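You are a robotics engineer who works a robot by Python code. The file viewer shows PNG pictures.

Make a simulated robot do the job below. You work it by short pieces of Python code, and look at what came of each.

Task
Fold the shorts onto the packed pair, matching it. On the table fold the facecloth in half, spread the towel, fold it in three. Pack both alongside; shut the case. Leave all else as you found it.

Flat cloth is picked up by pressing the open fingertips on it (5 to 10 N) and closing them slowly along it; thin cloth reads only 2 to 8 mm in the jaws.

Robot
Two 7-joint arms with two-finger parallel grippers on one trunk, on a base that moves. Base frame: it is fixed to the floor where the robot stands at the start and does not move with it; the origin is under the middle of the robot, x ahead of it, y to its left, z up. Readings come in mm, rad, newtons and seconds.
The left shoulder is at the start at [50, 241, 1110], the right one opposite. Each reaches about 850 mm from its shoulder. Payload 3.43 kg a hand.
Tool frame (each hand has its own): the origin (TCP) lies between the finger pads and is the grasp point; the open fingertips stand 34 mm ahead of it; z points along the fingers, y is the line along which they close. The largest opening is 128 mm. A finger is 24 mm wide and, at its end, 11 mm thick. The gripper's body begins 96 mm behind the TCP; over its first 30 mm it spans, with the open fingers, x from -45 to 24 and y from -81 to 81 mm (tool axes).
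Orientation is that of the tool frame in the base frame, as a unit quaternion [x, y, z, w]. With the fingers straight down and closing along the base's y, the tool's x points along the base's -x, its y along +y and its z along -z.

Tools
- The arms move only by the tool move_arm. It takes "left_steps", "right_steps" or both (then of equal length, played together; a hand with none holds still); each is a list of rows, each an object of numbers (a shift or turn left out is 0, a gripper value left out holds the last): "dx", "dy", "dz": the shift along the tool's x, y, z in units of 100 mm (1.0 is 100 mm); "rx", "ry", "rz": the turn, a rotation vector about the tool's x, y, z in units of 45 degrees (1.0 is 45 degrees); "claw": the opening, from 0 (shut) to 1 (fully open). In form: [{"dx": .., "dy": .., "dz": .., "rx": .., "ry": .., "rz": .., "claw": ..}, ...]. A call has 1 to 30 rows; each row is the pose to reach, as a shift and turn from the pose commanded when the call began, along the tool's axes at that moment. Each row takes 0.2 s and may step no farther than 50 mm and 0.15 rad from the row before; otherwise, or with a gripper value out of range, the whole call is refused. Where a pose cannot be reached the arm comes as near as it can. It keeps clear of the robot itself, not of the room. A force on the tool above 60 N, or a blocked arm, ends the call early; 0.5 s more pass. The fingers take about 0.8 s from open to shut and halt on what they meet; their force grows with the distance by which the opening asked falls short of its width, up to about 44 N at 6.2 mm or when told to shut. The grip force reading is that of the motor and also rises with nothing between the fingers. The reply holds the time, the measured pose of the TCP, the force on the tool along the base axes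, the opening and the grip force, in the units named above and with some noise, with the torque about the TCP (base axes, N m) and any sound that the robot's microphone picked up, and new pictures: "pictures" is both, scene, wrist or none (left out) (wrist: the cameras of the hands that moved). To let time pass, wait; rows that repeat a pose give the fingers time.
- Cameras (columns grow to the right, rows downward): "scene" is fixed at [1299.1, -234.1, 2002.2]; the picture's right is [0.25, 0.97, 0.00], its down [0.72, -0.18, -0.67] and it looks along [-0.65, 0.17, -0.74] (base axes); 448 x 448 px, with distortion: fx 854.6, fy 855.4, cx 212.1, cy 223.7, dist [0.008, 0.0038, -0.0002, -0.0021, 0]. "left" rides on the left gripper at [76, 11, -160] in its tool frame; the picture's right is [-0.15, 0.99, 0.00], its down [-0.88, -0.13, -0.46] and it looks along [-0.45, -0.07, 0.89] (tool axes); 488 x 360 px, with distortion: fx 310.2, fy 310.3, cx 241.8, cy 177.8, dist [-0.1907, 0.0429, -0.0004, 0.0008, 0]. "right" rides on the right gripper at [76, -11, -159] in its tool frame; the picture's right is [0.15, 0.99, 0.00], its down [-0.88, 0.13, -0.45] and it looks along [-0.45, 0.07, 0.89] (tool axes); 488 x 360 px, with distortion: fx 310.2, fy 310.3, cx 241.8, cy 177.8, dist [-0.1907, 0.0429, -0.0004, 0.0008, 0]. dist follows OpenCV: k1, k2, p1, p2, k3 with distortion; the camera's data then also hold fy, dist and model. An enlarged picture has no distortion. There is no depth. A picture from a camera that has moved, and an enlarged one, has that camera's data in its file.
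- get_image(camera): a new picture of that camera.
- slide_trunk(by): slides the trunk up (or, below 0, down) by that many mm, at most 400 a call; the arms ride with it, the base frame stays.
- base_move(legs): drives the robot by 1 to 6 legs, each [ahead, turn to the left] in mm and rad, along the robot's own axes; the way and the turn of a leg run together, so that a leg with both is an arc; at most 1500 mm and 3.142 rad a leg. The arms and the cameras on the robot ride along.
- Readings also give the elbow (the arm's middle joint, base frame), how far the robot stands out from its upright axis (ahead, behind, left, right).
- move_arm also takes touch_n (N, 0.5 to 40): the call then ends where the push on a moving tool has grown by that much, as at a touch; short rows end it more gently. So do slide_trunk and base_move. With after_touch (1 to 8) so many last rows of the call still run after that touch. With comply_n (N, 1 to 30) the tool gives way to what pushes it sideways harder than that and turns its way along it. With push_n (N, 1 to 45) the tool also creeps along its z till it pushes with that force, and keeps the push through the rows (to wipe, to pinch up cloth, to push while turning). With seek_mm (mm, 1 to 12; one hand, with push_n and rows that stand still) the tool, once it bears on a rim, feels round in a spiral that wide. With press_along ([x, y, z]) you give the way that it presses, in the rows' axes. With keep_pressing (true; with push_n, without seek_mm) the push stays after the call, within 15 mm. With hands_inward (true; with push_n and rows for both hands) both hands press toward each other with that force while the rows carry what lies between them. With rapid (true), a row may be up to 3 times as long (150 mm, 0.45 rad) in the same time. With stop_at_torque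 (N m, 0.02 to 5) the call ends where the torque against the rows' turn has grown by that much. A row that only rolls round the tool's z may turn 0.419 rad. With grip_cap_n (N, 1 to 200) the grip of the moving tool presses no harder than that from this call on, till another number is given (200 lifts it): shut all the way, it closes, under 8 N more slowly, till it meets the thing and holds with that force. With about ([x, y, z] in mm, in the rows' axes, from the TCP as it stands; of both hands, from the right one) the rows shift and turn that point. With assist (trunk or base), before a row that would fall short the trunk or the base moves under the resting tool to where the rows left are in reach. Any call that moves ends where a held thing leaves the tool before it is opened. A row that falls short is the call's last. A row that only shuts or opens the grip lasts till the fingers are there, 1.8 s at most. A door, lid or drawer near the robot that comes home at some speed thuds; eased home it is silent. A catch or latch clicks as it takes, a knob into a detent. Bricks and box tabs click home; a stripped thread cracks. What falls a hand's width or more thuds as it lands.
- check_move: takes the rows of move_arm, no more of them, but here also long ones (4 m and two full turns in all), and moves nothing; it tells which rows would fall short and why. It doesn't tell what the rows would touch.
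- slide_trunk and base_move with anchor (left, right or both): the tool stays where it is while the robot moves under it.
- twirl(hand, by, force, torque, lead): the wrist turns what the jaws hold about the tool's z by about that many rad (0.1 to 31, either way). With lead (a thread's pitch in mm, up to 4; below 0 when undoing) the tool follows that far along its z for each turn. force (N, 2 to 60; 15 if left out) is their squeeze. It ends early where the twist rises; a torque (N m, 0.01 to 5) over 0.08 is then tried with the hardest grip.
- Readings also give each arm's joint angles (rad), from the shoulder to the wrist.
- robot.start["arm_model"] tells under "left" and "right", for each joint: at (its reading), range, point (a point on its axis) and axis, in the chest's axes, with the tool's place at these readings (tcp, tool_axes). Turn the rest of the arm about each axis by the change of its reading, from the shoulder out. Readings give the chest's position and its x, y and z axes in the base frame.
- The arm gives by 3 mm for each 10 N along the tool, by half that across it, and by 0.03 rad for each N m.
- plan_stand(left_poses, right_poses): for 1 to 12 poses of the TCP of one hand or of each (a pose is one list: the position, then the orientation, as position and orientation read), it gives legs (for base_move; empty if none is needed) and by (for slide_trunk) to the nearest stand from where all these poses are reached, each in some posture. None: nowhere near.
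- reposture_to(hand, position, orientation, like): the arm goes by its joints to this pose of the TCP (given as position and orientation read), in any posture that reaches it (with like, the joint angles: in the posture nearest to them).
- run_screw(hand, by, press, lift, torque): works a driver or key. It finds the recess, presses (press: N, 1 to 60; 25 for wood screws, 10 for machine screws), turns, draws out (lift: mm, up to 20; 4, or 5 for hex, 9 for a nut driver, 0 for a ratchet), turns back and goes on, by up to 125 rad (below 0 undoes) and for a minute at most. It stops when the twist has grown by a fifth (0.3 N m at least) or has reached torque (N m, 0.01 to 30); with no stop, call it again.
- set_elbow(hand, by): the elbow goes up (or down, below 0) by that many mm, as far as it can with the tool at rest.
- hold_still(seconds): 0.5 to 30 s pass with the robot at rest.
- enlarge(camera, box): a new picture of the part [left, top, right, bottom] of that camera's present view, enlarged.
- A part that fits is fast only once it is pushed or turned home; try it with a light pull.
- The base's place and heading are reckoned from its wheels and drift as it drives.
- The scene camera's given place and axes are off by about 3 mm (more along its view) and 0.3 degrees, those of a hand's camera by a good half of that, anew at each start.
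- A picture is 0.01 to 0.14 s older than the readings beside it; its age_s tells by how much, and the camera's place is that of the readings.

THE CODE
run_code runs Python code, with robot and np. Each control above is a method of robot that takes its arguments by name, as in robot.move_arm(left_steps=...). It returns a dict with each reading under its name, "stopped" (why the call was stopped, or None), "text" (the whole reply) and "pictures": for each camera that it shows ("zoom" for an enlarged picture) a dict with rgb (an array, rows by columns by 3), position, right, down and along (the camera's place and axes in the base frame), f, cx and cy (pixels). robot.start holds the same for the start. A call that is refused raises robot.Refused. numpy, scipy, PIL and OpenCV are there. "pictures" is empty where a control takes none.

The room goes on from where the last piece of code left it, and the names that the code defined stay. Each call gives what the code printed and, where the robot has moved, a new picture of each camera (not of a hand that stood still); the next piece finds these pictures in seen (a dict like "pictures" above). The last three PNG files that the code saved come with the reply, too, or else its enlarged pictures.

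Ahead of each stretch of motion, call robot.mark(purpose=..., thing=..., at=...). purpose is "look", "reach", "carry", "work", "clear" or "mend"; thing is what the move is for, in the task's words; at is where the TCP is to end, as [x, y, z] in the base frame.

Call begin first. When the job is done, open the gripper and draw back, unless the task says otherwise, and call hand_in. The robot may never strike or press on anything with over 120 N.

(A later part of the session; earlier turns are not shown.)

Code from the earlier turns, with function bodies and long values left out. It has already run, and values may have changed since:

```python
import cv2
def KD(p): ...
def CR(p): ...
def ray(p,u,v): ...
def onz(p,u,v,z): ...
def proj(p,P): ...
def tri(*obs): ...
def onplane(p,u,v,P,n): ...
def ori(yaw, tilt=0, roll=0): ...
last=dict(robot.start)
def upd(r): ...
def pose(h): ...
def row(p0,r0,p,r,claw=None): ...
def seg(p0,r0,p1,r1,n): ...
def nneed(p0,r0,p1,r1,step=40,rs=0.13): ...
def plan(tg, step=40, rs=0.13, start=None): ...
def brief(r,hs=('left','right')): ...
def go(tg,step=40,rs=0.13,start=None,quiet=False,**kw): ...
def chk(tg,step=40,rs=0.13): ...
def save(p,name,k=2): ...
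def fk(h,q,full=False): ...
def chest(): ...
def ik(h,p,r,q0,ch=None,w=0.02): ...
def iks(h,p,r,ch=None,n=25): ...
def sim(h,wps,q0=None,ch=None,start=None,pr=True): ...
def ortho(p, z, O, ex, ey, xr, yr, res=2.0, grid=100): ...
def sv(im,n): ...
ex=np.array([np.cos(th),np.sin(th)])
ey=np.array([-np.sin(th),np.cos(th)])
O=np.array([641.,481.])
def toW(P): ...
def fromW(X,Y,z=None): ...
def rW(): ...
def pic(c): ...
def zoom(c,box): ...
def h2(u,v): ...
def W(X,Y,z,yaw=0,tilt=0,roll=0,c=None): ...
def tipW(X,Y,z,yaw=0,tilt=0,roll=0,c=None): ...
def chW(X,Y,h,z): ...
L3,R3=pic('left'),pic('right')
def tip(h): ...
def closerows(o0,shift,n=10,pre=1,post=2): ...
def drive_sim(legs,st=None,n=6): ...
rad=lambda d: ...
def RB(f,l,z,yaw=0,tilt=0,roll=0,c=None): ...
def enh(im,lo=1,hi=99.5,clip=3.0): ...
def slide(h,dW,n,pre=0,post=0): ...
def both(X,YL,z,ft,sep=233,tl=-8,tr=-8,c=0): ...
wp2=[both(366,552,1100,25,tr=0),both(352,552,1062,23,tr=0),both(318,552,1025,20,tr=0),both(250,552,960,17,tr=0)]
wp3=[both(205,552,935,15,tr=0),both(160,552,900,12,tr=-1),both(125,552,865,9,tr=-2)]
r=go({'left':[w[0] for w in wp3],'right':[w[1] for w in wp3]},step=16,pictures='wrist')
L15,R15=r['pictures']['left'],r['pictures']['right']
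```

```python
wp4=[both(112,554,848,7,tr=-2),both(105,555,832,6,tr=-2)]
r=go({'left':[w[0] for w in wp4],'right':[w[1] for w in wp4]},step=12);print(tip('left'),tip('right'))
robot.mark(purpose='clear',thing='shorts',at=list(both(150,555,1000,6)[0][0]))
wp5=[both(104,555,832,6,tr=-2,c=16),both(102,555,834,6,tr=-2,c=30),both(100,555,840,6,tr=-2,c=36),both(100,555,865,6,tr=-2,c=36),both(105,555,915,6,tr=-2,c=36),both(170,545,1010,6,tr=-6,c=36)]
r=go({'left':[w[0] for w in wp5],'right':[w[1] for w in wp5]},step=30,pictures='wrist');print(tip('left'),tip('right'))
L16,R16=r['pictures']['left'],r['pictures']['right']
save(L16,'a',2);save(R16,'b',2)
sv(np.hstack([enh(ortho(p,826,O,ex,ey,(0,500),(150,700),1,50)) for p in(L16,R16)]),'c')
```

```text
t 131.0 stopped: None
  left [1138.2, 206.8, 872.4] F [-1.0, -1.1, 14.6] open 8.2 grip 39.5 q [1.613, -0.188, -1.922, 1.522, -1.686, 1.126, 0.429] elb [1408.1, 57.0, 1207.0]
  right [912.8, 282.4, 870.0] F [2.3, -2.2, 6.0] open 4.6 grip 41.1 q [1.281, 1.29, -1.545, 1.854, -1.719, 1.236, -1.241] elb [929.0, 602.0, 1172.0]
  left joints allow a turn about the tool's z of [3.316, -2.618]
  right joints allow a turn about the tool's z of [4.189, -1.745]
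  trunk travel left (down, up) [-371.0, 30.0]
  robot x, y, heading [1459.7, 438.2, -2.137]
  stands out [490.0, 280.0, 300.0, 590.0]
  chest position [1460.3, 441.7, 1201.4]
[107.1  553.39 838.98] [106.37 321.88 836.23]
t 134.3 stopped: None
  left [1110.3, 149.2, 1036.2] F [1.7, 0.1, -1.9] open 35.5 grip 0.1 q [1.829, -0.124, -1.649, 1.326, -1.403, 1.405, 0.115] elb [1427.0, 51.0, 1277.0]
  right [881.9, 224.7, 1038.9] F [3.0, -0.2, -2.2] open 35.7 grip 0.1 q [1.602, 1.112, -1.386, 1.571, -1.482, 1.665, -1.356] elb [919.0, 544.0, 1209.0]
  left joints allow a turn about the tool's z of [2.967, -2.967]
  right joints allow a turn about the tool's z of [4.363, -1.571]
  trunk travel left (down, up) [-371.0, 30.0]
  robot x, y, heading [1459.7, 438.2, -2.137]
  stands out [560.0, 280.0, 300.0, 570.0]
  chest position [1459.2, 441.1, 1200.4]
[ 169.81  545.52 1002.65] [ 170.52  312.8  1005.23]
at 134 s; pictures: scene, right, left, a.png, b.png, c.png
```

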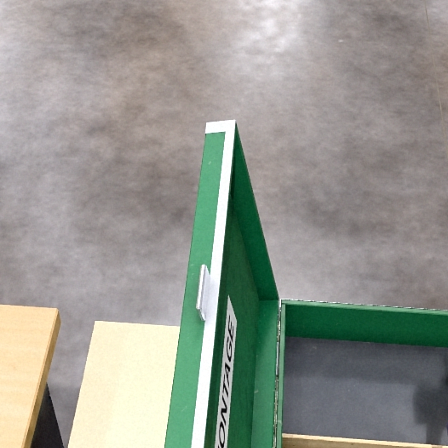

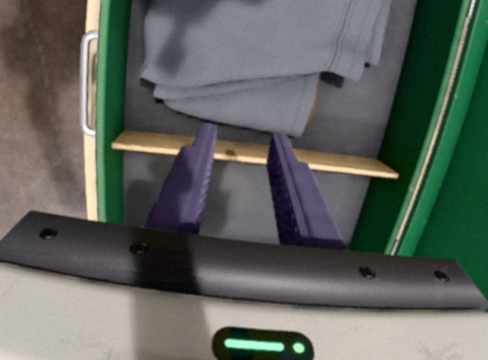

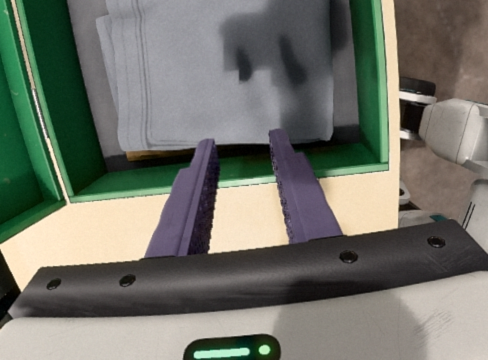

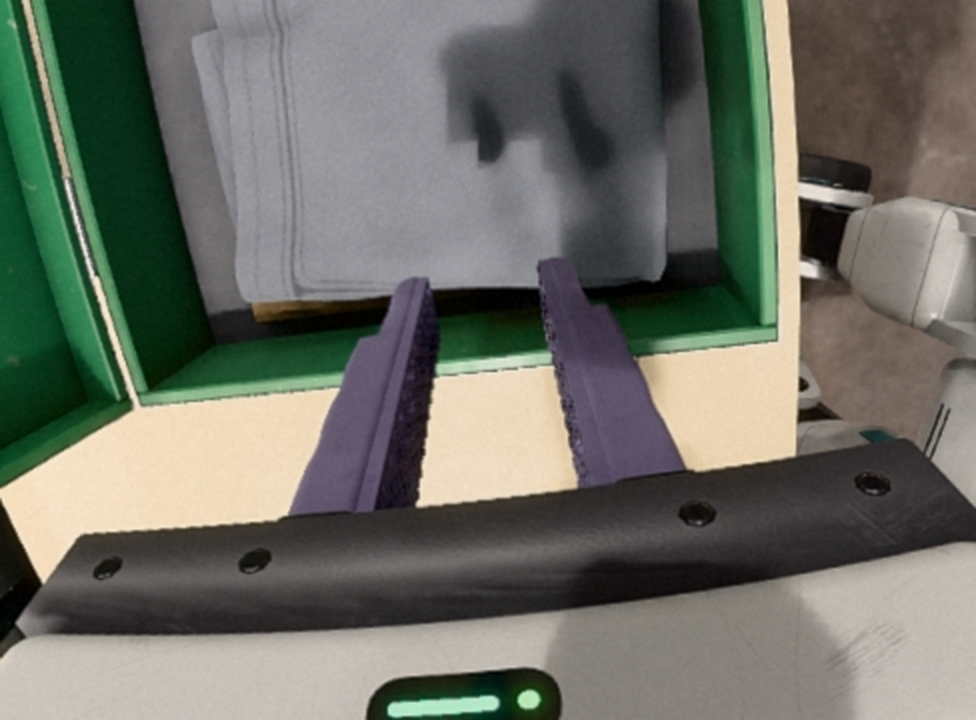

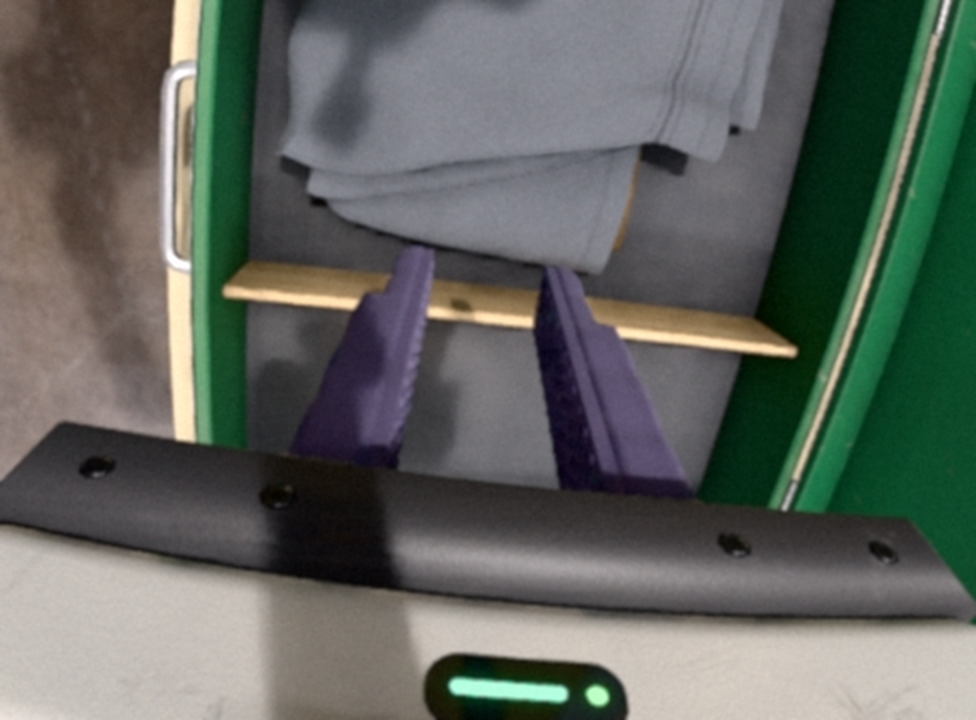

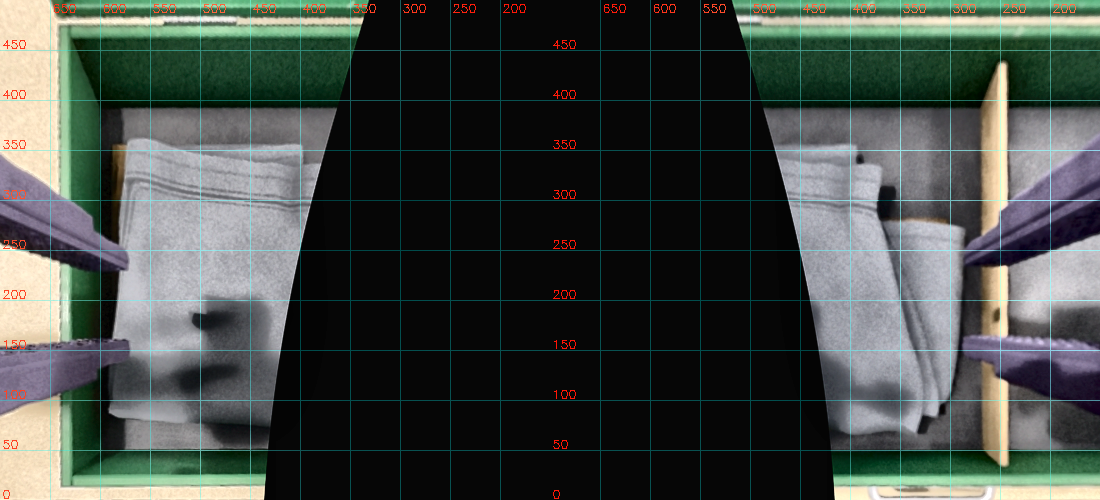

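```python
robot.mark(purpose='reach',thing='facecloth',at=list(tipW(170,1690,803,90,-8)[0]))
tg={'left':[RB(385,135,1120,90,-8,0,50)],'right':[RB(385,-135,1120,-90,-8,0,50)]}
for h in tg: sim(h,tg[h])
t=robot.check_move(**plan(tg))['text'];print(t)
print('bollard foot',toW(onz(L3,322,213,0)))
legs=[[-140,rad(50)],[0,rad(54)],[670,0],[200,rad(-90)]];print(drive_sim(legs)[-1])
if 'every row' in t:
    go(tg)
    r=upd(robot.base_move(legs=legs));brief(r);print(rW(),tip('left'),tip('right'))
    L17,R17=pic('left'),pic('right')
    sv(np.hstack([ortho(p,801,O,ex,ey,(-50,600),(1250,1850),1,50) for p in(L17,R17)]),'a')
```

```text
left [1367.   41. 1120.] [ 1.92  0.76 -1.48  1.95 -1.16  1.65 -0.33] err 0.0 0.0
   right [1139.  186. 1120.] [ 1.8   0.73 -1.34  1.94 -1.22  1.73 -0.29] err 0.0 0.0
every row is in reach
bollard foot [ 794.65 2626.58   -0.  ]
(np.float64(-222.79411382823082), np.float64(1562.1501610383682), np.float64(-0.04108081945690856))
t 136.4 stopped: None
  left [1367.3, 41.4, 1120.2] F [0.7, 0.7, -0.2] open 49.6 grip 0.0 q [1.944, 0.766, -1.503, 1.953, -1.15, 1.632, -0.328] elb [1686.0, -25.0, 1288.0]
  right [1139.1, 186.1, 1120.9] F [2.2, -3.2, -0.7] open 49.6 grip 0.1 q [1.799, 0.724, -1.326, 1.934, -1.215, 1.738, -0.284] elb [940.0, 432.0, 1260.0]
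  left joints allow a turn about the tool's z of [2.793, -3.84]
  right joints allow a turn about the tool's z of [3.84, -2.793]
  trunk travel left (down, up) [-371.0, 30.0]
  robot x, y, heading [1459.7, 438.2, -2.137]
  stands out [450.0, 280.0, 500.0, 500.0]
  chest position [1459.0, 441.1, 1200.0]
t 148.6 stopped: None
  left [2190.7, -210.1, 1119.7] F [-0.9, -0.6, -1.1] open 49.6 grip 0.0 q [1.943, 0.761, -1.503, 1.946, -1.152, 1.637, -0.326] elb [2514.0, -196.0, 1288.0]
  right [1934.0, -126.8, 1120.9] F [1.1, -0.6, -0.8] open 49.6 grip 0.0 q [1.796, 0.726, -1.325, 1.932, -1.216, 1.737, -0.29] elb [1680.0, 63.0, 1259.0]
  trunk travel left (down, up) [-371.0, 30.0]
  robot x, y, heading [2184.0, 200.2, -1.889]
  stands out [450.0, 280.0, 500.0, 500.0]
  chest position [2180.9, 200.4, 1200.0]
[-220.6  1552.75    0.17] [ 166.7  1683.95 1086.02] [ 168.48 1423.61 1087.25]
at 149 s; pictures: scene, right, left, a.png
```

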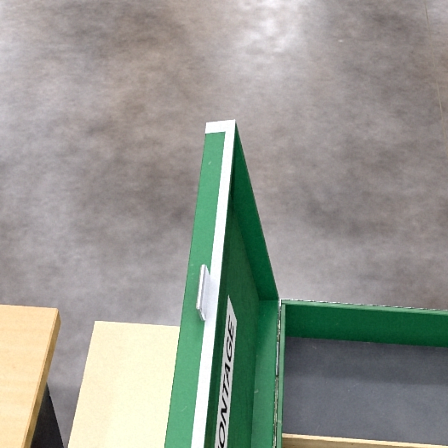

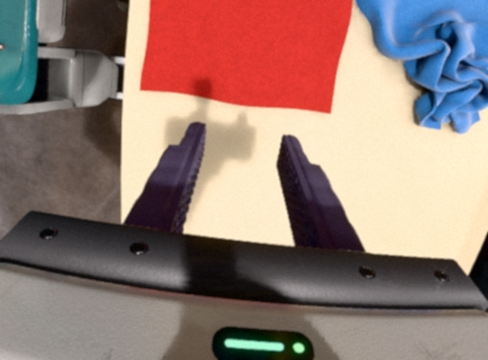

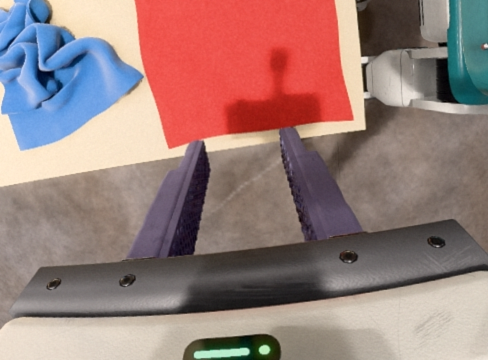

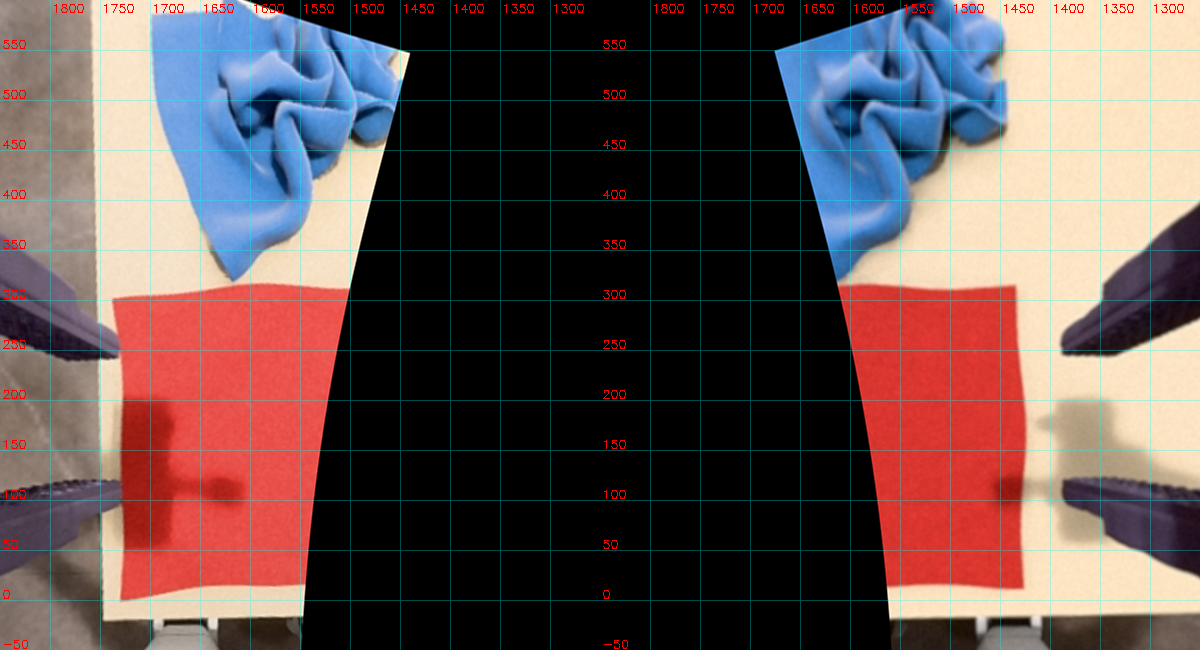

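```python
tg={'left':[tipW(155,1700,860,91,-8,0,50),tipW(155,1701,807,91,-8,0,50)],'right':[tipW(163,1454,860,-89,-8,0,50),tipW(163,1453,807,-89,-8,0,50)]}
r=go(tg,step=35);print(tip('left'),tip('right'))
r=upd(robot.move_arm(left_steps=[{}]*6,right_steps=[{}]*6,push_n=7,pictures='wrist'));brief(r);print(tip('left'),tip('right'))
L18,R18=r['pictures']['left'],r['pictures']['right']
sv(np.hstack([ortho(p,801,O,ex,ey,(-50,400),(1350,1800),.8,50) for p in(L18,R18)]),'a')
```

```text
t 151.4 stopped: None
  left [2210.6, -204.4, 841.1] F [0.2, 0.5, -0.3] open 49.6 grip 0.1 q [1.442, 0.822, -1.854, 2.046, -1.787, 1.15, -0.297] elb [2527.0, -201.0, 1166.0]
  right [1964.0, -130.9, 841.5] F [1.3, -0.2, -1.0] open 49.6 grip 0.0 q [1.295, 0.668, -1.669, 1.97, -1.843, 1.276, -0.257] elb [1692.0, 51.0, 1129.0]
  left joints allow a turn about the tool's z of [2.618, -3.316]
  right joints allow a turn about the tool's z of [3.316, -2.793]
  trunk travel left (down, up) [-371.0, 30.0]
  robot x, y, heading [2184.0, 200.1, -1.889]
  stands out [450.0, 280.0, 520.0, 480.0]
  chest position [2180.8, 200.1, 1200.1]
[ 155.01 1701.11  807.41] [ 162.96 1453.25  807.83]
t 152.8 stopped: None
  left [2210.1, -204.2, 838.8] F [1.6, 0.1, 6.5] open 49.6 grip 0.1 q [1.436, 0.817, -1.855, 2.04, -1.794, 1.147, -0.295] elb [2526.0, -202.0, 1164.0]
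  right [1964.2, -131.3, 838.1] F [0.5, 0.8, 7.0] open 49.6 grip 0.0 q [1.288, 0.663, -1.672, 1.96, -1.85, 1.272, -0.258] elb [1693.0, 50.0, 1127.0]
  left joints allow a turn about the tool's z of [2.618, -3.316]
  right joints allow a turn about the tool's z of [3.316, -2.793]
  trunk travel left (down, up) [-371.0, 30.0]
  robot x, y, heading [2184.0, 200.1, -1.889]
  stands out [450.0, 280.0, 520.0, 480.0]
  chest position [2181.1, 201.0, 1200.1]
[ 155.03 1700.65  805.1 ] [ 163.29 1453.5   804.42]
at 153 s; pictures: scene, right, left, a.png
```

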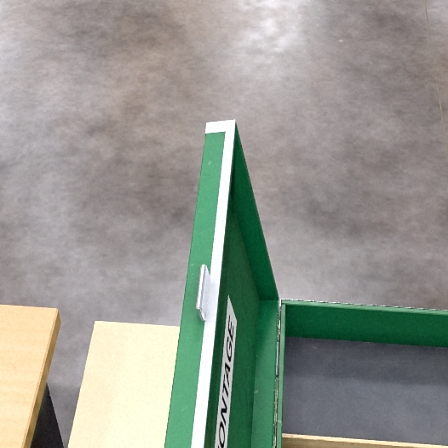

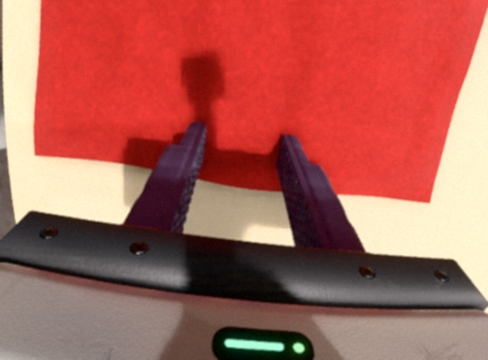

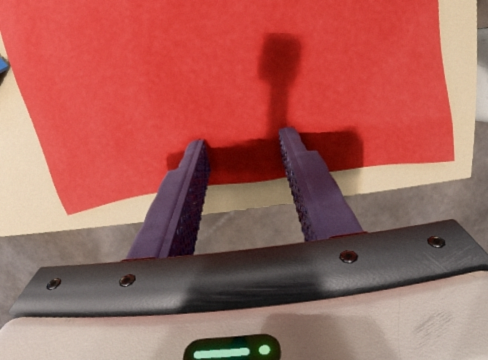

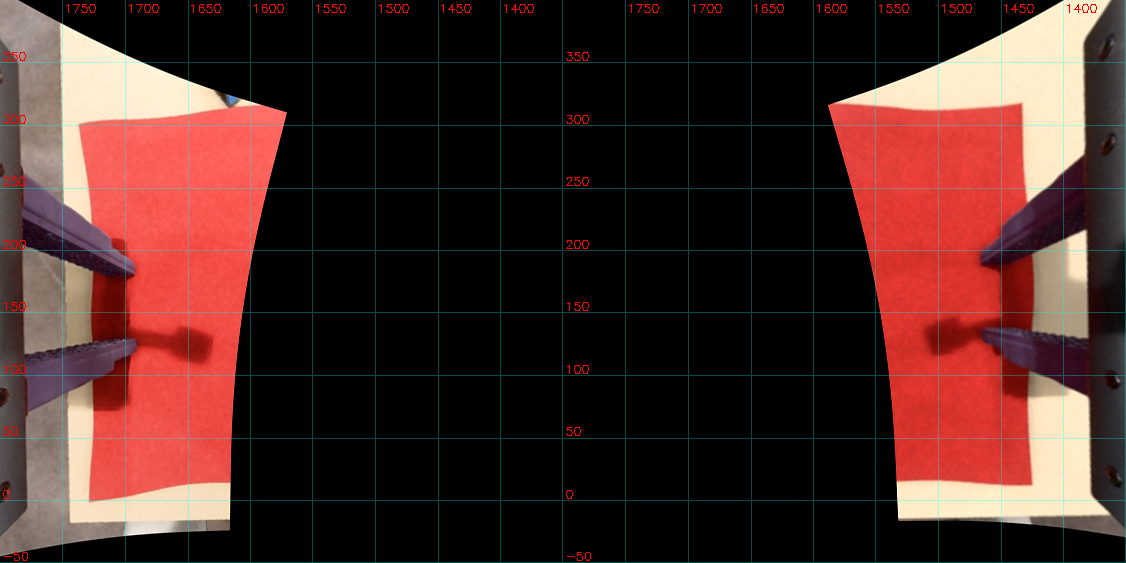

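```python
def pinch(hs,push=7,shift=None,rate=5.5,**kw):
    shift=shift or {};o0={h:last[h+'_opening'] for h in hs}
    for it in range(3):
        o={h:last[h+'_opening'] for h in hs};n=max(1,int(np.ceil(max(o.values())/rate)))
        a={}
        for h in hs:
            s_=shift.get(h,0)*o[h]/o0[h]
            a[h+'_steps']=[{'dy':s_/100*i/n,'claw':(o[h]*(1-i/n) if o[h]*(1-i/n)>9 else 0)/128} for i in range(1,n+1)]
            a[h+'_steps']+=[a[h+'_steps'][-1]]
        r=upd(robot.move_arm(**a,push_n=push,**kw))
        print(r['stopped'],[(h,r[h+'_opening'],r[h+'_grip_force'],tip(h).round(1)) for h in hs])
        if not r['stopped']: break
    return r
robot.mark(purpose='work',thing='facecloth: fold in half',at=list(tipW(80,1325,810,90,-8)[0]))
r=pinch(['left','right'])
Lp,Rp=pic('left'),pic('right')
if min(r['left_opening'],r['right_opening'])>0.8:
    r=go({'left':[tipW(157,1702,880,90,-8,0,0)],'right':[tipW(161,1452,880,-90,-8,0,0)]},step=20,pictures='wrist')
sv(np.hstack([Lp['rgb'],Rp['rgb']]),'a')
```

```text
None [('left', 4.4, 27.9, array([ 155.1, 1699.9,  805.1])), ('right', 4.1, 44.4, array([ 163.5, 1454.6,  804.4]))]
t 160.3 stopped: None
  left [2210.8, -207.3, 910.5] F [-2.6, 0.5, -1.4] open 4.4 grip 27.8 q [1.555, 0.867, -1.749, 2.107, -1.627, 1.276, -0.332] elb [2539.0, -198.0, 1193.0]
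  right [1963.2, -128.3, 910.4] F [4.2, -1.7, -2.5] open 4.1 grip 43.8 q [1.401, 0.7, -1.569, 2.047, -1.698, 1.396, -0.23] elb [1684.0, 52.0, 1158.0]
  left joints allow a turn about the tool's z of [2.618, -3.316]
  right joints allow a turn about the tool's z of [3.142, -2.793]
  trunk travel left (down, up) [-371.0, 30.0]
  robot x, y, heading [2184.0, 200.1, -1.889]
  stands out [450.0, 280.0, 530.0, 480.0]
  chest position [2180.7, 200.0, 1200.1]
at 160 s; pictures: scene, right, left, a.png
```

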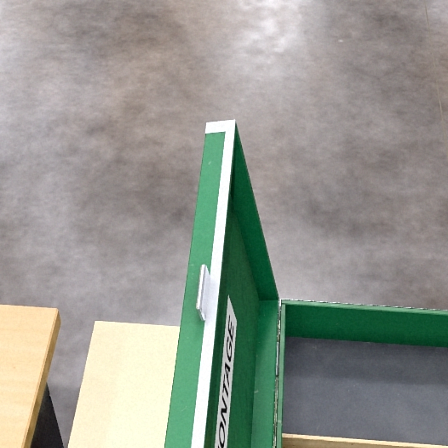

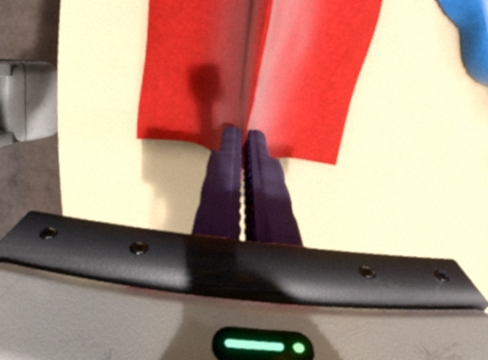

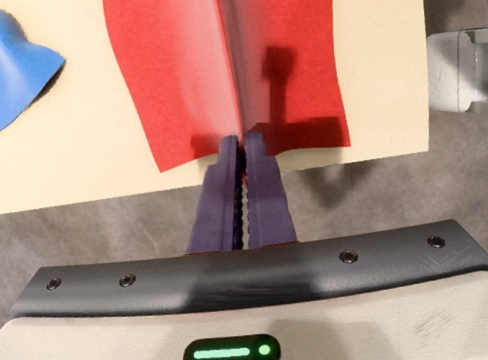

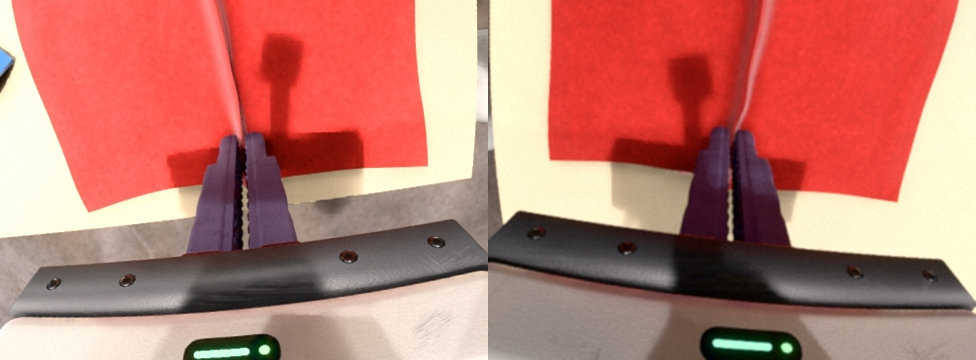

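```python
S_=248
wp=[both(170,1695,945,0,S_),both(230,1560,955,0,S_,tr=-4),both(295,1345,950,4,S_,tr=-2),both(300,1340,940,4,S_,tr=-2)]
wp2=[both(262,1340,918,6,S_,tr=-2),both(200,1340,878,10,S_,tr=-2),both(145,1340,835,15,S_,tr=-2),both(118,1340,816,18,S_,tr=-2)]
tg={'left':[w[0] for w in wp+wp2],'right':[w[1] for w in wp+wp2]}
t=robot.check_move(**plan(tg,40))['text'];print(t)
if 'every row' in t:
    r=go({'left':[w[0] for w in wp],'right':[w[1] for w in wp]},step=24,pictures='wrist');print(tip('left'),tip('right'))
    sv(np.hstack([r['pictures']['left']['rgb'],r['pictures']['right']['rgb']]),'a')
    r=go({'left':[w[0] for w in wp2],'right':[w[1] for w in wp2]},step=15,pictures='wrist');print(tip('left'),tip('right'))
    L19,R19=r['pictures']['left'],r['pictures']['right']
    sv(np.hstack([enh(ortho(p,804,O,ex,ey,(0,400),(1000,1450),.8,50)) for p in(L19,R19)]),'b')
```

```text
left hand would fall short: row 12, 13, 14, 15, 16, 17, 18, 19, 20 (row 12: the arm would meet the robot's body; short by 37.0 mm and 0.017 rad; no clear posture reaches the last pose from here; it does with the tool turned by [-0.122, 0.227, -0.035] rad about the base axes; with assist the robot looks for a place from which the rows are in reach)
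at 160 s; pictures: scene
```

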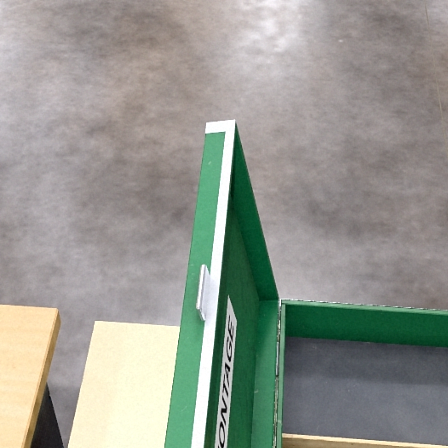

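```python
w=both(185,1700,950,0,S_)
r=go({'left':[w[0]],'right':[w[1]]},step=20)
r=upd(robot.base_move(legs=[[0,rad(-20)]]));print(rW(),tip('left'),tip('right'),r['stopped'])
wp=[both(280,1400,950,2,S_,tr=-4),both(300,1335,942,4,S_,tr=-2)]
wp2=[both(262,1335,918,6,S_,tr=-2),both(200,1335,878,9,S_,tr=-2),both(145,1335,835,12,S_,tr=-2),both(118,1335,816,14,S_,tr=-2)]
tg={'left':[w[0] for w in wp+wp2],'right':[w[1] for w in wp+wp2]}
t=robot.check_move(**plan(tg,40))['text'];print(t)
if 'every row' in t:
    r=go({'left':[w[0] for w in wp],'right':[w[1] for w in wp]},step=22,pictures='wrist');print(tip('left'),tip('right'))
    sv(np.hstack([r['pictures']['left']['rgb'],r['pictures']['right']['rgb']]),'a')
    r=go({'left':[w[0] for w in wp2],'right':[w[1] for w in wp2]},step=15,pictures='wrist');print(tip('left'),tip('right'))
    L19,R19=r['pictures']['left'],r['pictures']['right']
    sv(np.hstack([enh(ortho(p,804,O,ex,ey,(0,400),(1000,1450),.8,50)) for p in(L19,R19)]),'b')
```

```text
t 161.5 stopped: None
  left [2199.8, -232.3, 983.1] F [-1.1, 0.0, -2.0] open 4.4 grip 27.5 q [1.688, 0.827, -1.658, 2.012, -1.443, 1.41, -0.393] elb [2528.0, -202.0, 1226.0]
  right [1956.1, -151.6, 984.1] F [3.4, -0.5, -2.2] open 4.1 grip 44.2 q [1.529, 0.668, -1.468, 1.969, -1.532, 1.524, -0.269] elb [1688.0, 41.0, 1193.0]
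  left joints allow a turn about the tool's z of [2.618, -3.316]
  right joints allow a turn about the tool's z of [3.142, -2.618]
  trunk travel left (down, up) [-371.0, 30.0]
  robot x, y, heading [2184.0, 200.1, -1.889]
  stands out [470.0, 280.0, 520.0, 480.0]
  chest position [2180.7, 200.1, 1201.6]
[-218.64 1552.56  -20.34] [ 211.63 1551.71  949.33] [ 126.8  1319.07  949.79] None
every row is in reach
t 167.2 stopped: None
  left [1818.1, -223.9, 975.9] F [-0.6, 1.0, -1.5] open 4.2 grip 26.6 q [1.635, 0.099, -1.653, 1.136, -1.525, 1.377, -0.194] elb [2154.0, -238.0, 1220.0]
  right [1577.1, -143.5, 975.8] F [2.7, 0.1, -2.2] open 3.9 grip 43.9 q [1.555, 0.417, -1.482, 0.74, -1.604, 1.548, -1.597] elb [1696.0, 149.0, 1199.0]
  left joints allow a turn about the tool's z of [2.793, -3.142]
  right joints allow a turn about the tool's z of [4.538, -1.396]
  trunk travel left (down, up) [-373.0, 28.0]
  robot x, y, heading [2183.2, 198.4, -2.249]
  stands out [710.0, 280.0, 320.0, 410.0]
  chest position [2180.9, 200.1, 1201.6]
[ 299.7  1334.65  942.32] [ 299.37 1086.63  941.9 ]
t 171.7 stopped: None
  left [1876.3, -45.8, 849.0] F [-0.3, -0.4, 0.6] open 4.2 grip 26.7 q [1.517, -0.054, -1.923, 1.702, -1.969, 1.257, 0.644] elb [2119.0, -208.0, 1178.0]
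  right [1636.1, 34.0, 848.5] F [0.8, -1.7, -1.8] open 3.9 grip 43.8 q [1.241, 1.173, -1.566, 1.834, -1.833, 1.072, -1.218] elb [1662.0, 381.0, 1157.0]
  left joints allow a turn about the tool's z of [3.665, -2.967]
  right joints allow a turn about the tool's z of [4.189, -1.745]
  trunk travel left (down, up) [-373.0, 28.0]
  robot x, y, heading [2183.1, 198.4, -2.249]
  stands out [520.0, 280.0, 300.0, 580.0]
  chest position [2180.8, 200.0, 1201.3]
[ 118.03 1333.76  816.31] [ 118.4  1086.49  815.56]
at 172 s; pictures: scene, right, left, a.png, b.png
```

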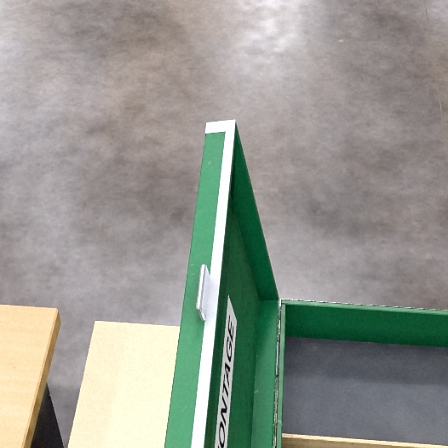

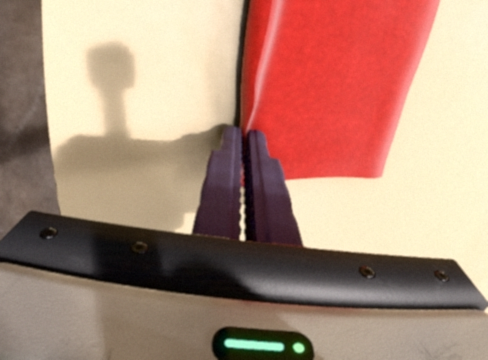

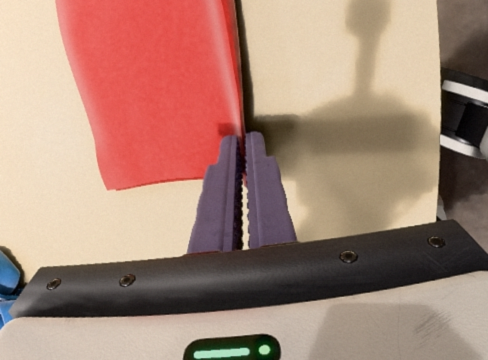

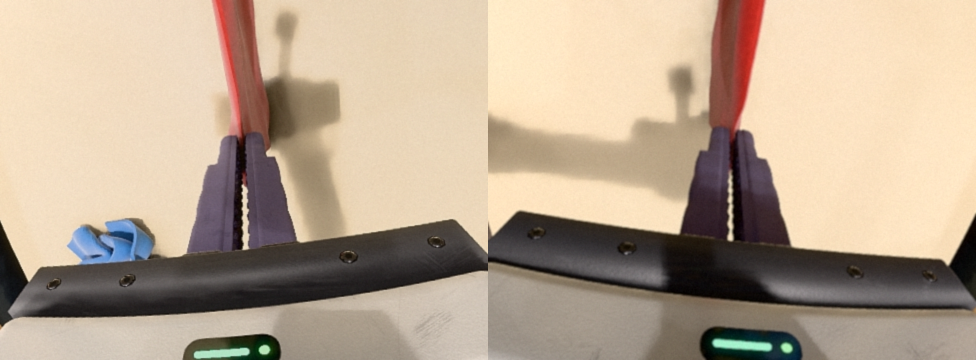

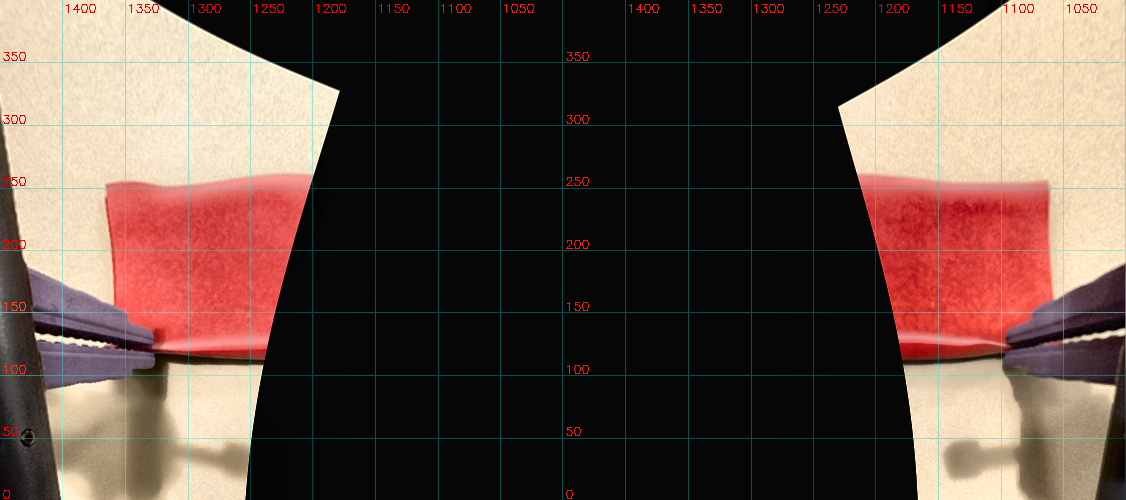

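```python
robot.mark(purpose='clear',thing='facecloth',at=list(both(110,1335,900,8,S_)[0][0]))
wp5=[both(116,1334,814,14,S_,tr=-2,c=16),both(112,1334,816,14,S_,tr=-2,c=30),both(106,1334,826,14,S_,tr=-2,c=40),both(100,1336,860,12,S_,tr=-2,c=44),both(130,1345,930,6,S_,tr=-4,c=44)]
r=go({'left':[w[0] for w in wp5],'right':[w[1] for w in wp5]},step=30,pictures='wrist')
L20,R20=r['pictures']['left'],r['pictures']['right']
sv(np.hstack([enh(ortho(p,805,O,ex,ey,(0,400),(1000,1450),.8,50)) for p in(L20,R20)]),'a')
tg={'left':[tipW(330,1620,960,35,10,0,44),tipW(535,1668,900,0,26,0,44)],'right':[tipW(220,1330,960,-40,10,0,44),tipW(320,1590,900,20,28,0,44)]}
for zc in(1200,1120):
    for h in tg: sim(h,tg[h]+[{'left':tipW(565,1668,805,0,26),'right':tipW(350,1603,805,20,28)}[h]],ch=chW(*rW(),zc))
chk(tg)
```

```text
t 174.2 stopped: None
  left [1882.3, -64.9, 963.1] F [1.0, 1.1, -1.2] open 44.0 grip 0.0 q [1.665, 0.101, -1.681, 1.754, -1.658, 1.37, 0.442] elb [2155.0, -238.0, 1229.0]
  right [1639.7, 15.1, 963.2] F [1.8, -0.8, -0.7] open 44.0 grip 0.0 q [1.48, 1.066, -1.466, 1.74, -1.576, 1.482, -1.257] elb [1652.0, 343.0, 1189.0]
  left joints allow a turn about the tool's z of [3.316, -2.793]
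  right joints allow a turn about the tool's z of [4.189, -1.745]
  trunk travel left (down, up) [-373.0, 28.0]
  robot x, y, heading [2183.1, 198.4, -2.249]
  stands out [540.0, 280.0, 300.0, 570.0]
  chest position [2180.7, 200.2, 1201.8]
   left [2072. -338.  993.] [ 1.78  0.8  -1.76  1.78 -1.6   1.56 -1.21] err 0.0 0.0
   left [2060. -539.  931.] [ 1.62  0.78 -1.85  1.26 -1.84  1.06 -2.18] err 0.0 0.0
   left [2050. -567.  836.] [ 1.42  0.62 -1.85  0.93 -1.81  0.87 -2.29] err 0.0 0.0
   right [1839. -144.  993.] [ 1.62  0.34 -1.55  1.65 -1.7   1.62 -1.49] err 0.0 0.0
   right [2048. -309.  930.] [ 1.49 -0.22 -1.69  1.25 -1.98  1.12 -2.26] err 0.0 0.0
   right [2051. -341.  835.] [ 1.3  -0.37 -1.78  0.88 -2.03  0.93 -2.41] err 0.0 0.0
   left [2072. -338.  993.] [ 1.84  0.79 -1.59  1.72 -1.53  1.76 -1.25] err 0.0 0.0
   left [2060. -539.  931.] [ 1.69  0.8  -1.69  1.28 -1.83  1.26 -2.25] err 0.0 0.0
   left [2050. -567.  836.] [ 1.51  0.7  -1.72  1.06 -1.86  1.06 -2.31] err 0.0 0.0
   right [1839. -144.  993.] [ 1.75  0.32 -1.46  1.59 -1.57  1.74 -1.53] err 0.0 0.0
   right [2048. -309.  930.] [ 1.63 -0.21 -1.57  1.27 -1.87  1.23 -2.3 ] err 0.0 0.0
   right [2051. -341.  835.] [ 1.45 -0.33 -1.69  1.01 -1.95  1.06 -2.39] err 0.0 0.0
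every row is in reach
at 174 s; pictures: scene, right, left, a.png
```

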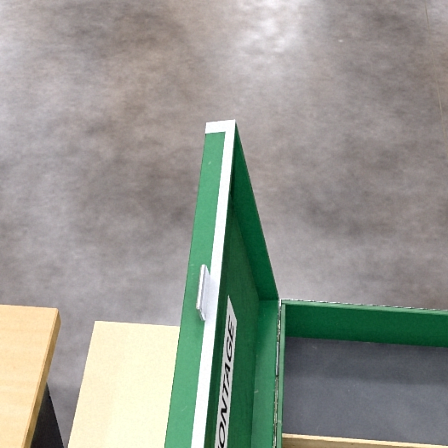

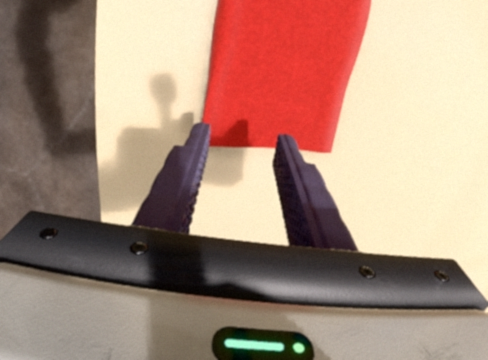

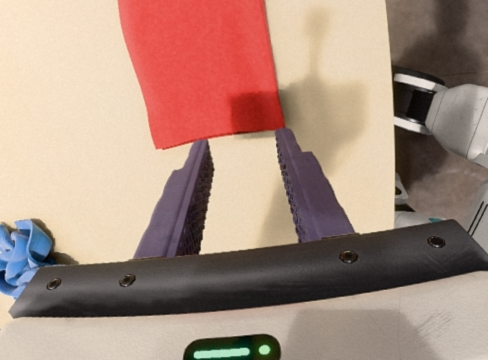

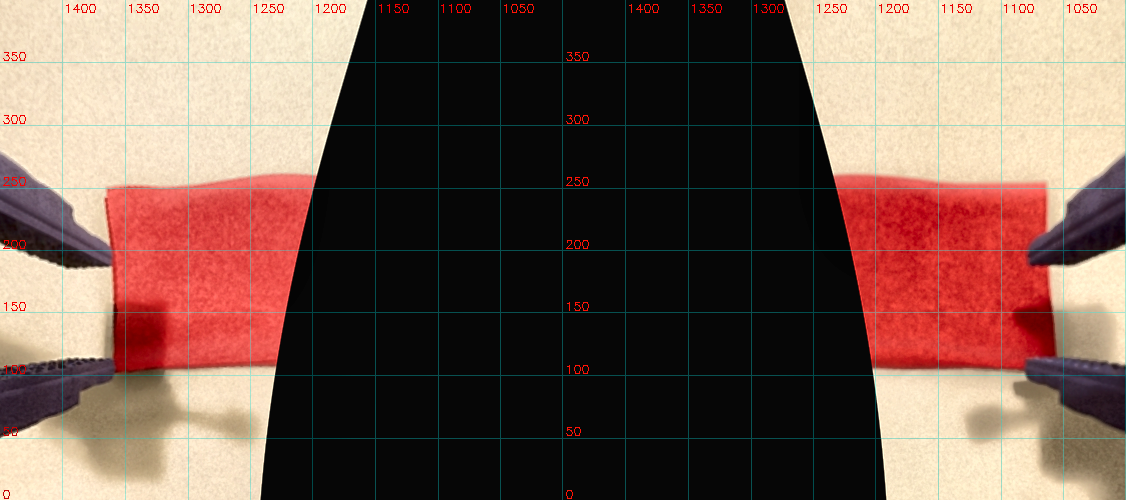

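```python
robot.mark(purpose='reach',thing='towel: two free corners',at=list(tipW(565,1668,805,0,26)[0]))
tg={'left':[tipW(330,1620,980,35,10,0,44),tipW(520,1668,960,0,26,0,44)],'right':[tipW(200,1330,980,-40,10,0,44),tipW(300,1580,960,20,26,0,44)]}
r=go(tg,pictures='wrist');L21,R21=r['pictures']['left'],r['pictures']['right']
sv(np.hstack([enh(ortho(p,803,O,ex,ey,(250,700),(1380,1780),.7,50)) for p in(L21,R21)]),'a')
save(L21,'b');save(R21,'c')
```

```text
t 178.3 stopped: None
  left [2063.7, -524.8, 990.7] F [0.1, -0.3, -0.3] open 44.0 grip 0.0 q [1.714, 0.817, -1.798, 1.347, -1.812, 1.197, -2.19] elb [2365.0, -297.0, 1230.0]
  right [2045.4, -288.4, 989.6] F [1.8, 0.2, -3.4] open 44.0 grip 0.0 q [1.583, -0.178, -1.585, 1.339, -1.897, 1.255, -2.269] elb [1831.0, 29.0, 1206.0]
  left joints allow a turn about the tool's z of [0.698, -5.236]
  right joints allow a turn about the tool's z of [4.014, -0.698]
  trunk travel left (down, up) [-373.0, 28.0]
  robot x, y, heading [2183.2, 198.4, -2.249]
  stands out [680.0, 280.0, 520.0, 300.0]
  chest position [2180.8, 200.2, 1202.3]
at 178 s; pictures: scene, right, left, a.png, b.png, c.png
```

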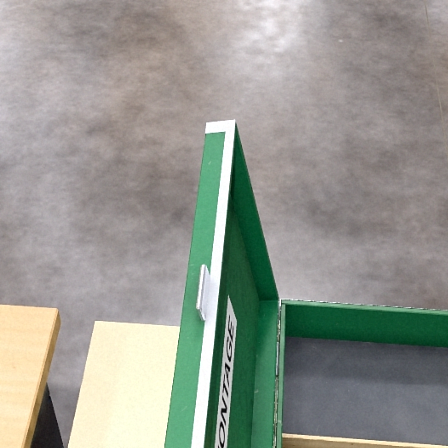

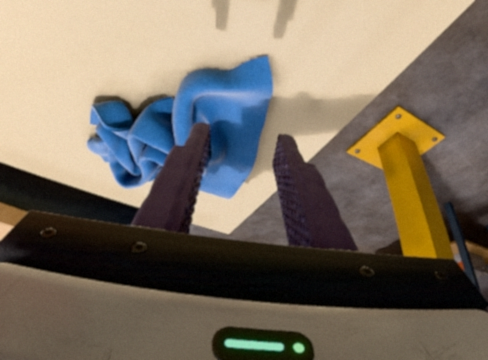

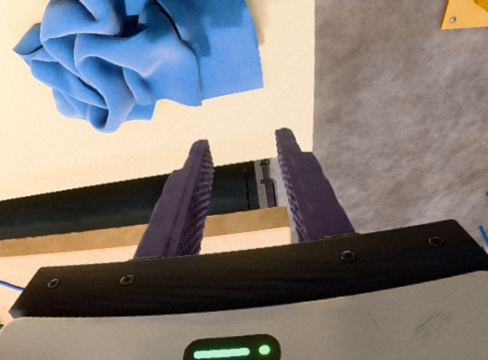

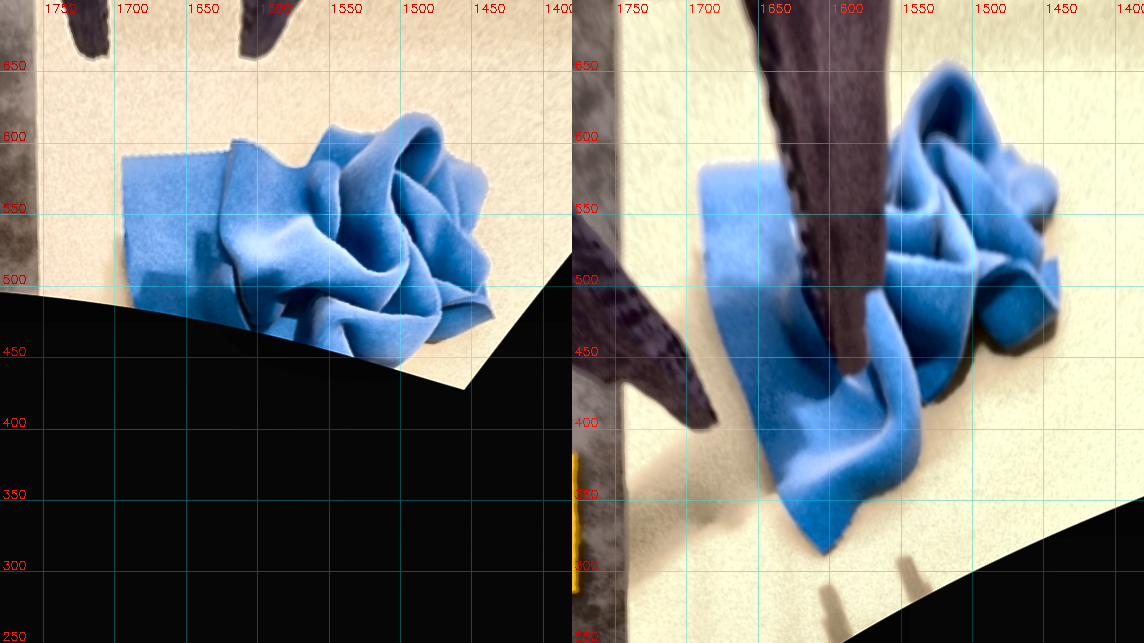

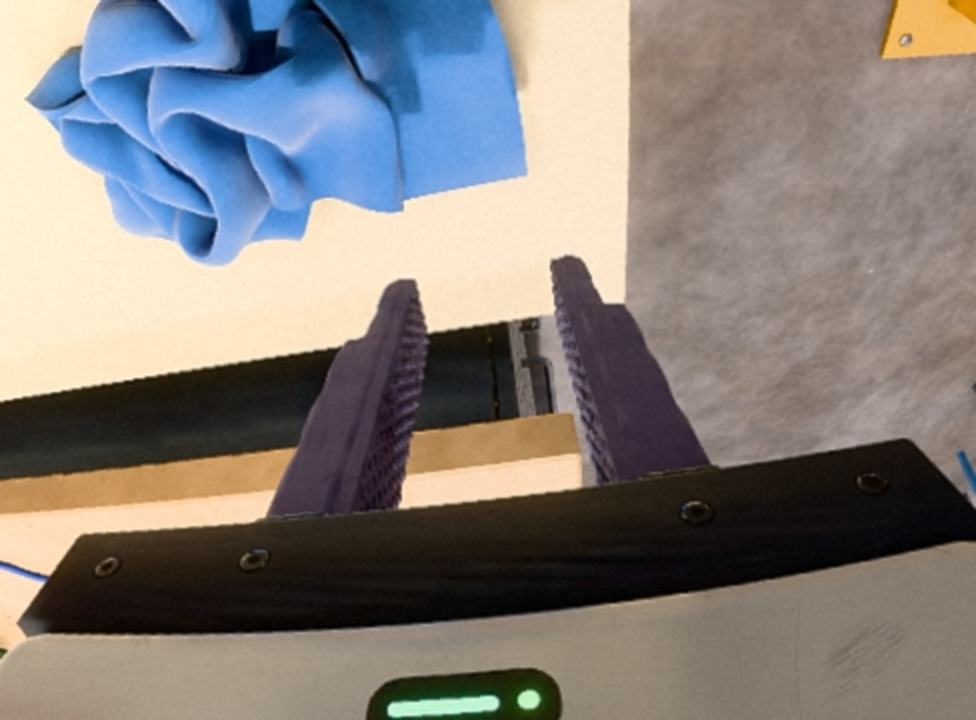

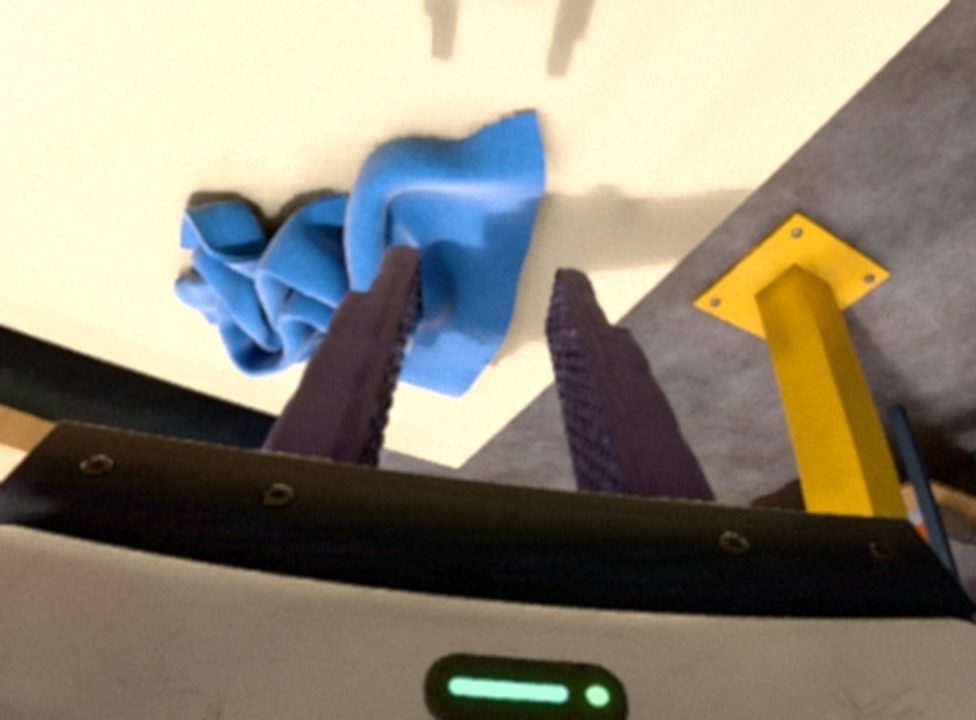

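```python
r=upd(robot.slide_trunk(by=-60));print(r['chest position'])
tg={'left':[tipW(572,1664,845,0,26,0,44),tipW(577,1664,812,0,26,0,44)],'right':[tipW(346,1605,845,20,27,0,44),tipW(352,1607,812,20,27,0,44)]}
t=robot.check_move(**plan(tg,30))['text'];print(t)
if 'every row' in t:
    r=go(tg,step=30);print(tip('left'),tip('right'))
    r=upd(robot.move_arm(left_steps=[{}]*6,right_steps=[{}]*6,push_n=7,pictures='wrist'));brief(r);print(tip('left'),tip('right'))
```

```text
[2180.8, 200.3, 1143.8]
right hand would fall short: row 3, 4, 5 (row 3: the arm would meet the robot's body; short by 11.0 mm and 0.0 rad; no clear posture reaches the last pose from here; it does with the base 100.0 mm ahead and 0.0 to the left and the trunk moved by -150.0; it does with the tool turned by [0.0, -0.227, 0.122] rad about the base axes; with assist the robot looks for a place from which the rows are in reach)
at 180 s; pictures: scene, right, left
```

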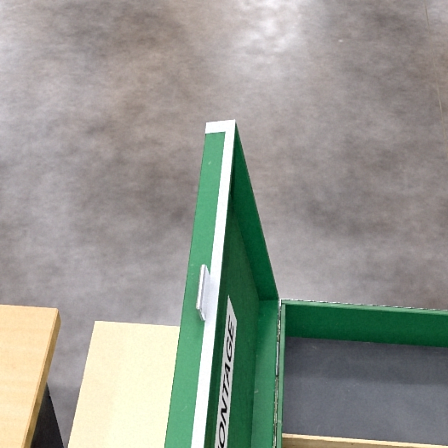

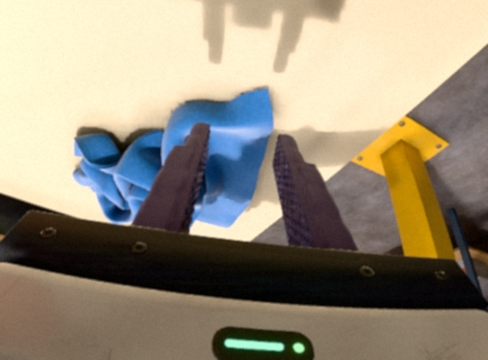

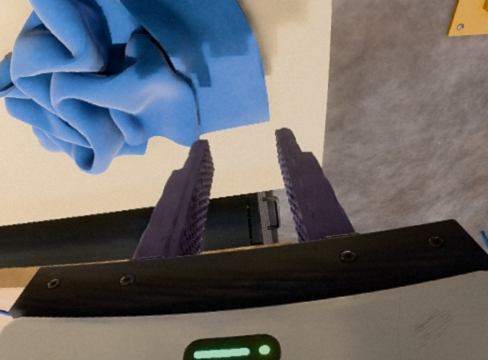

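```python
for yw,tl in [(20,34),(20,40),(28,32),(30,38),(35,35)]:
    tg={'left':[tipW(572,1664,845,0,26,0,44),tipW(580,1664,803,0,26,0,44)],'right':[tipW(346,1605,845,yw,tl,0,44),tipW(356,1609,803,yw,tl,0,44)]}
    print(yw,tl,robot.check_move(**plan(tg,30))['text'][:150])
```

```text
20 34 every row is in reach
20 40 every row is in reach
28 32 every row is in reach
30 38 every row is in reach
35 35 every row is in reach
at 180 s; pictures: scene
```

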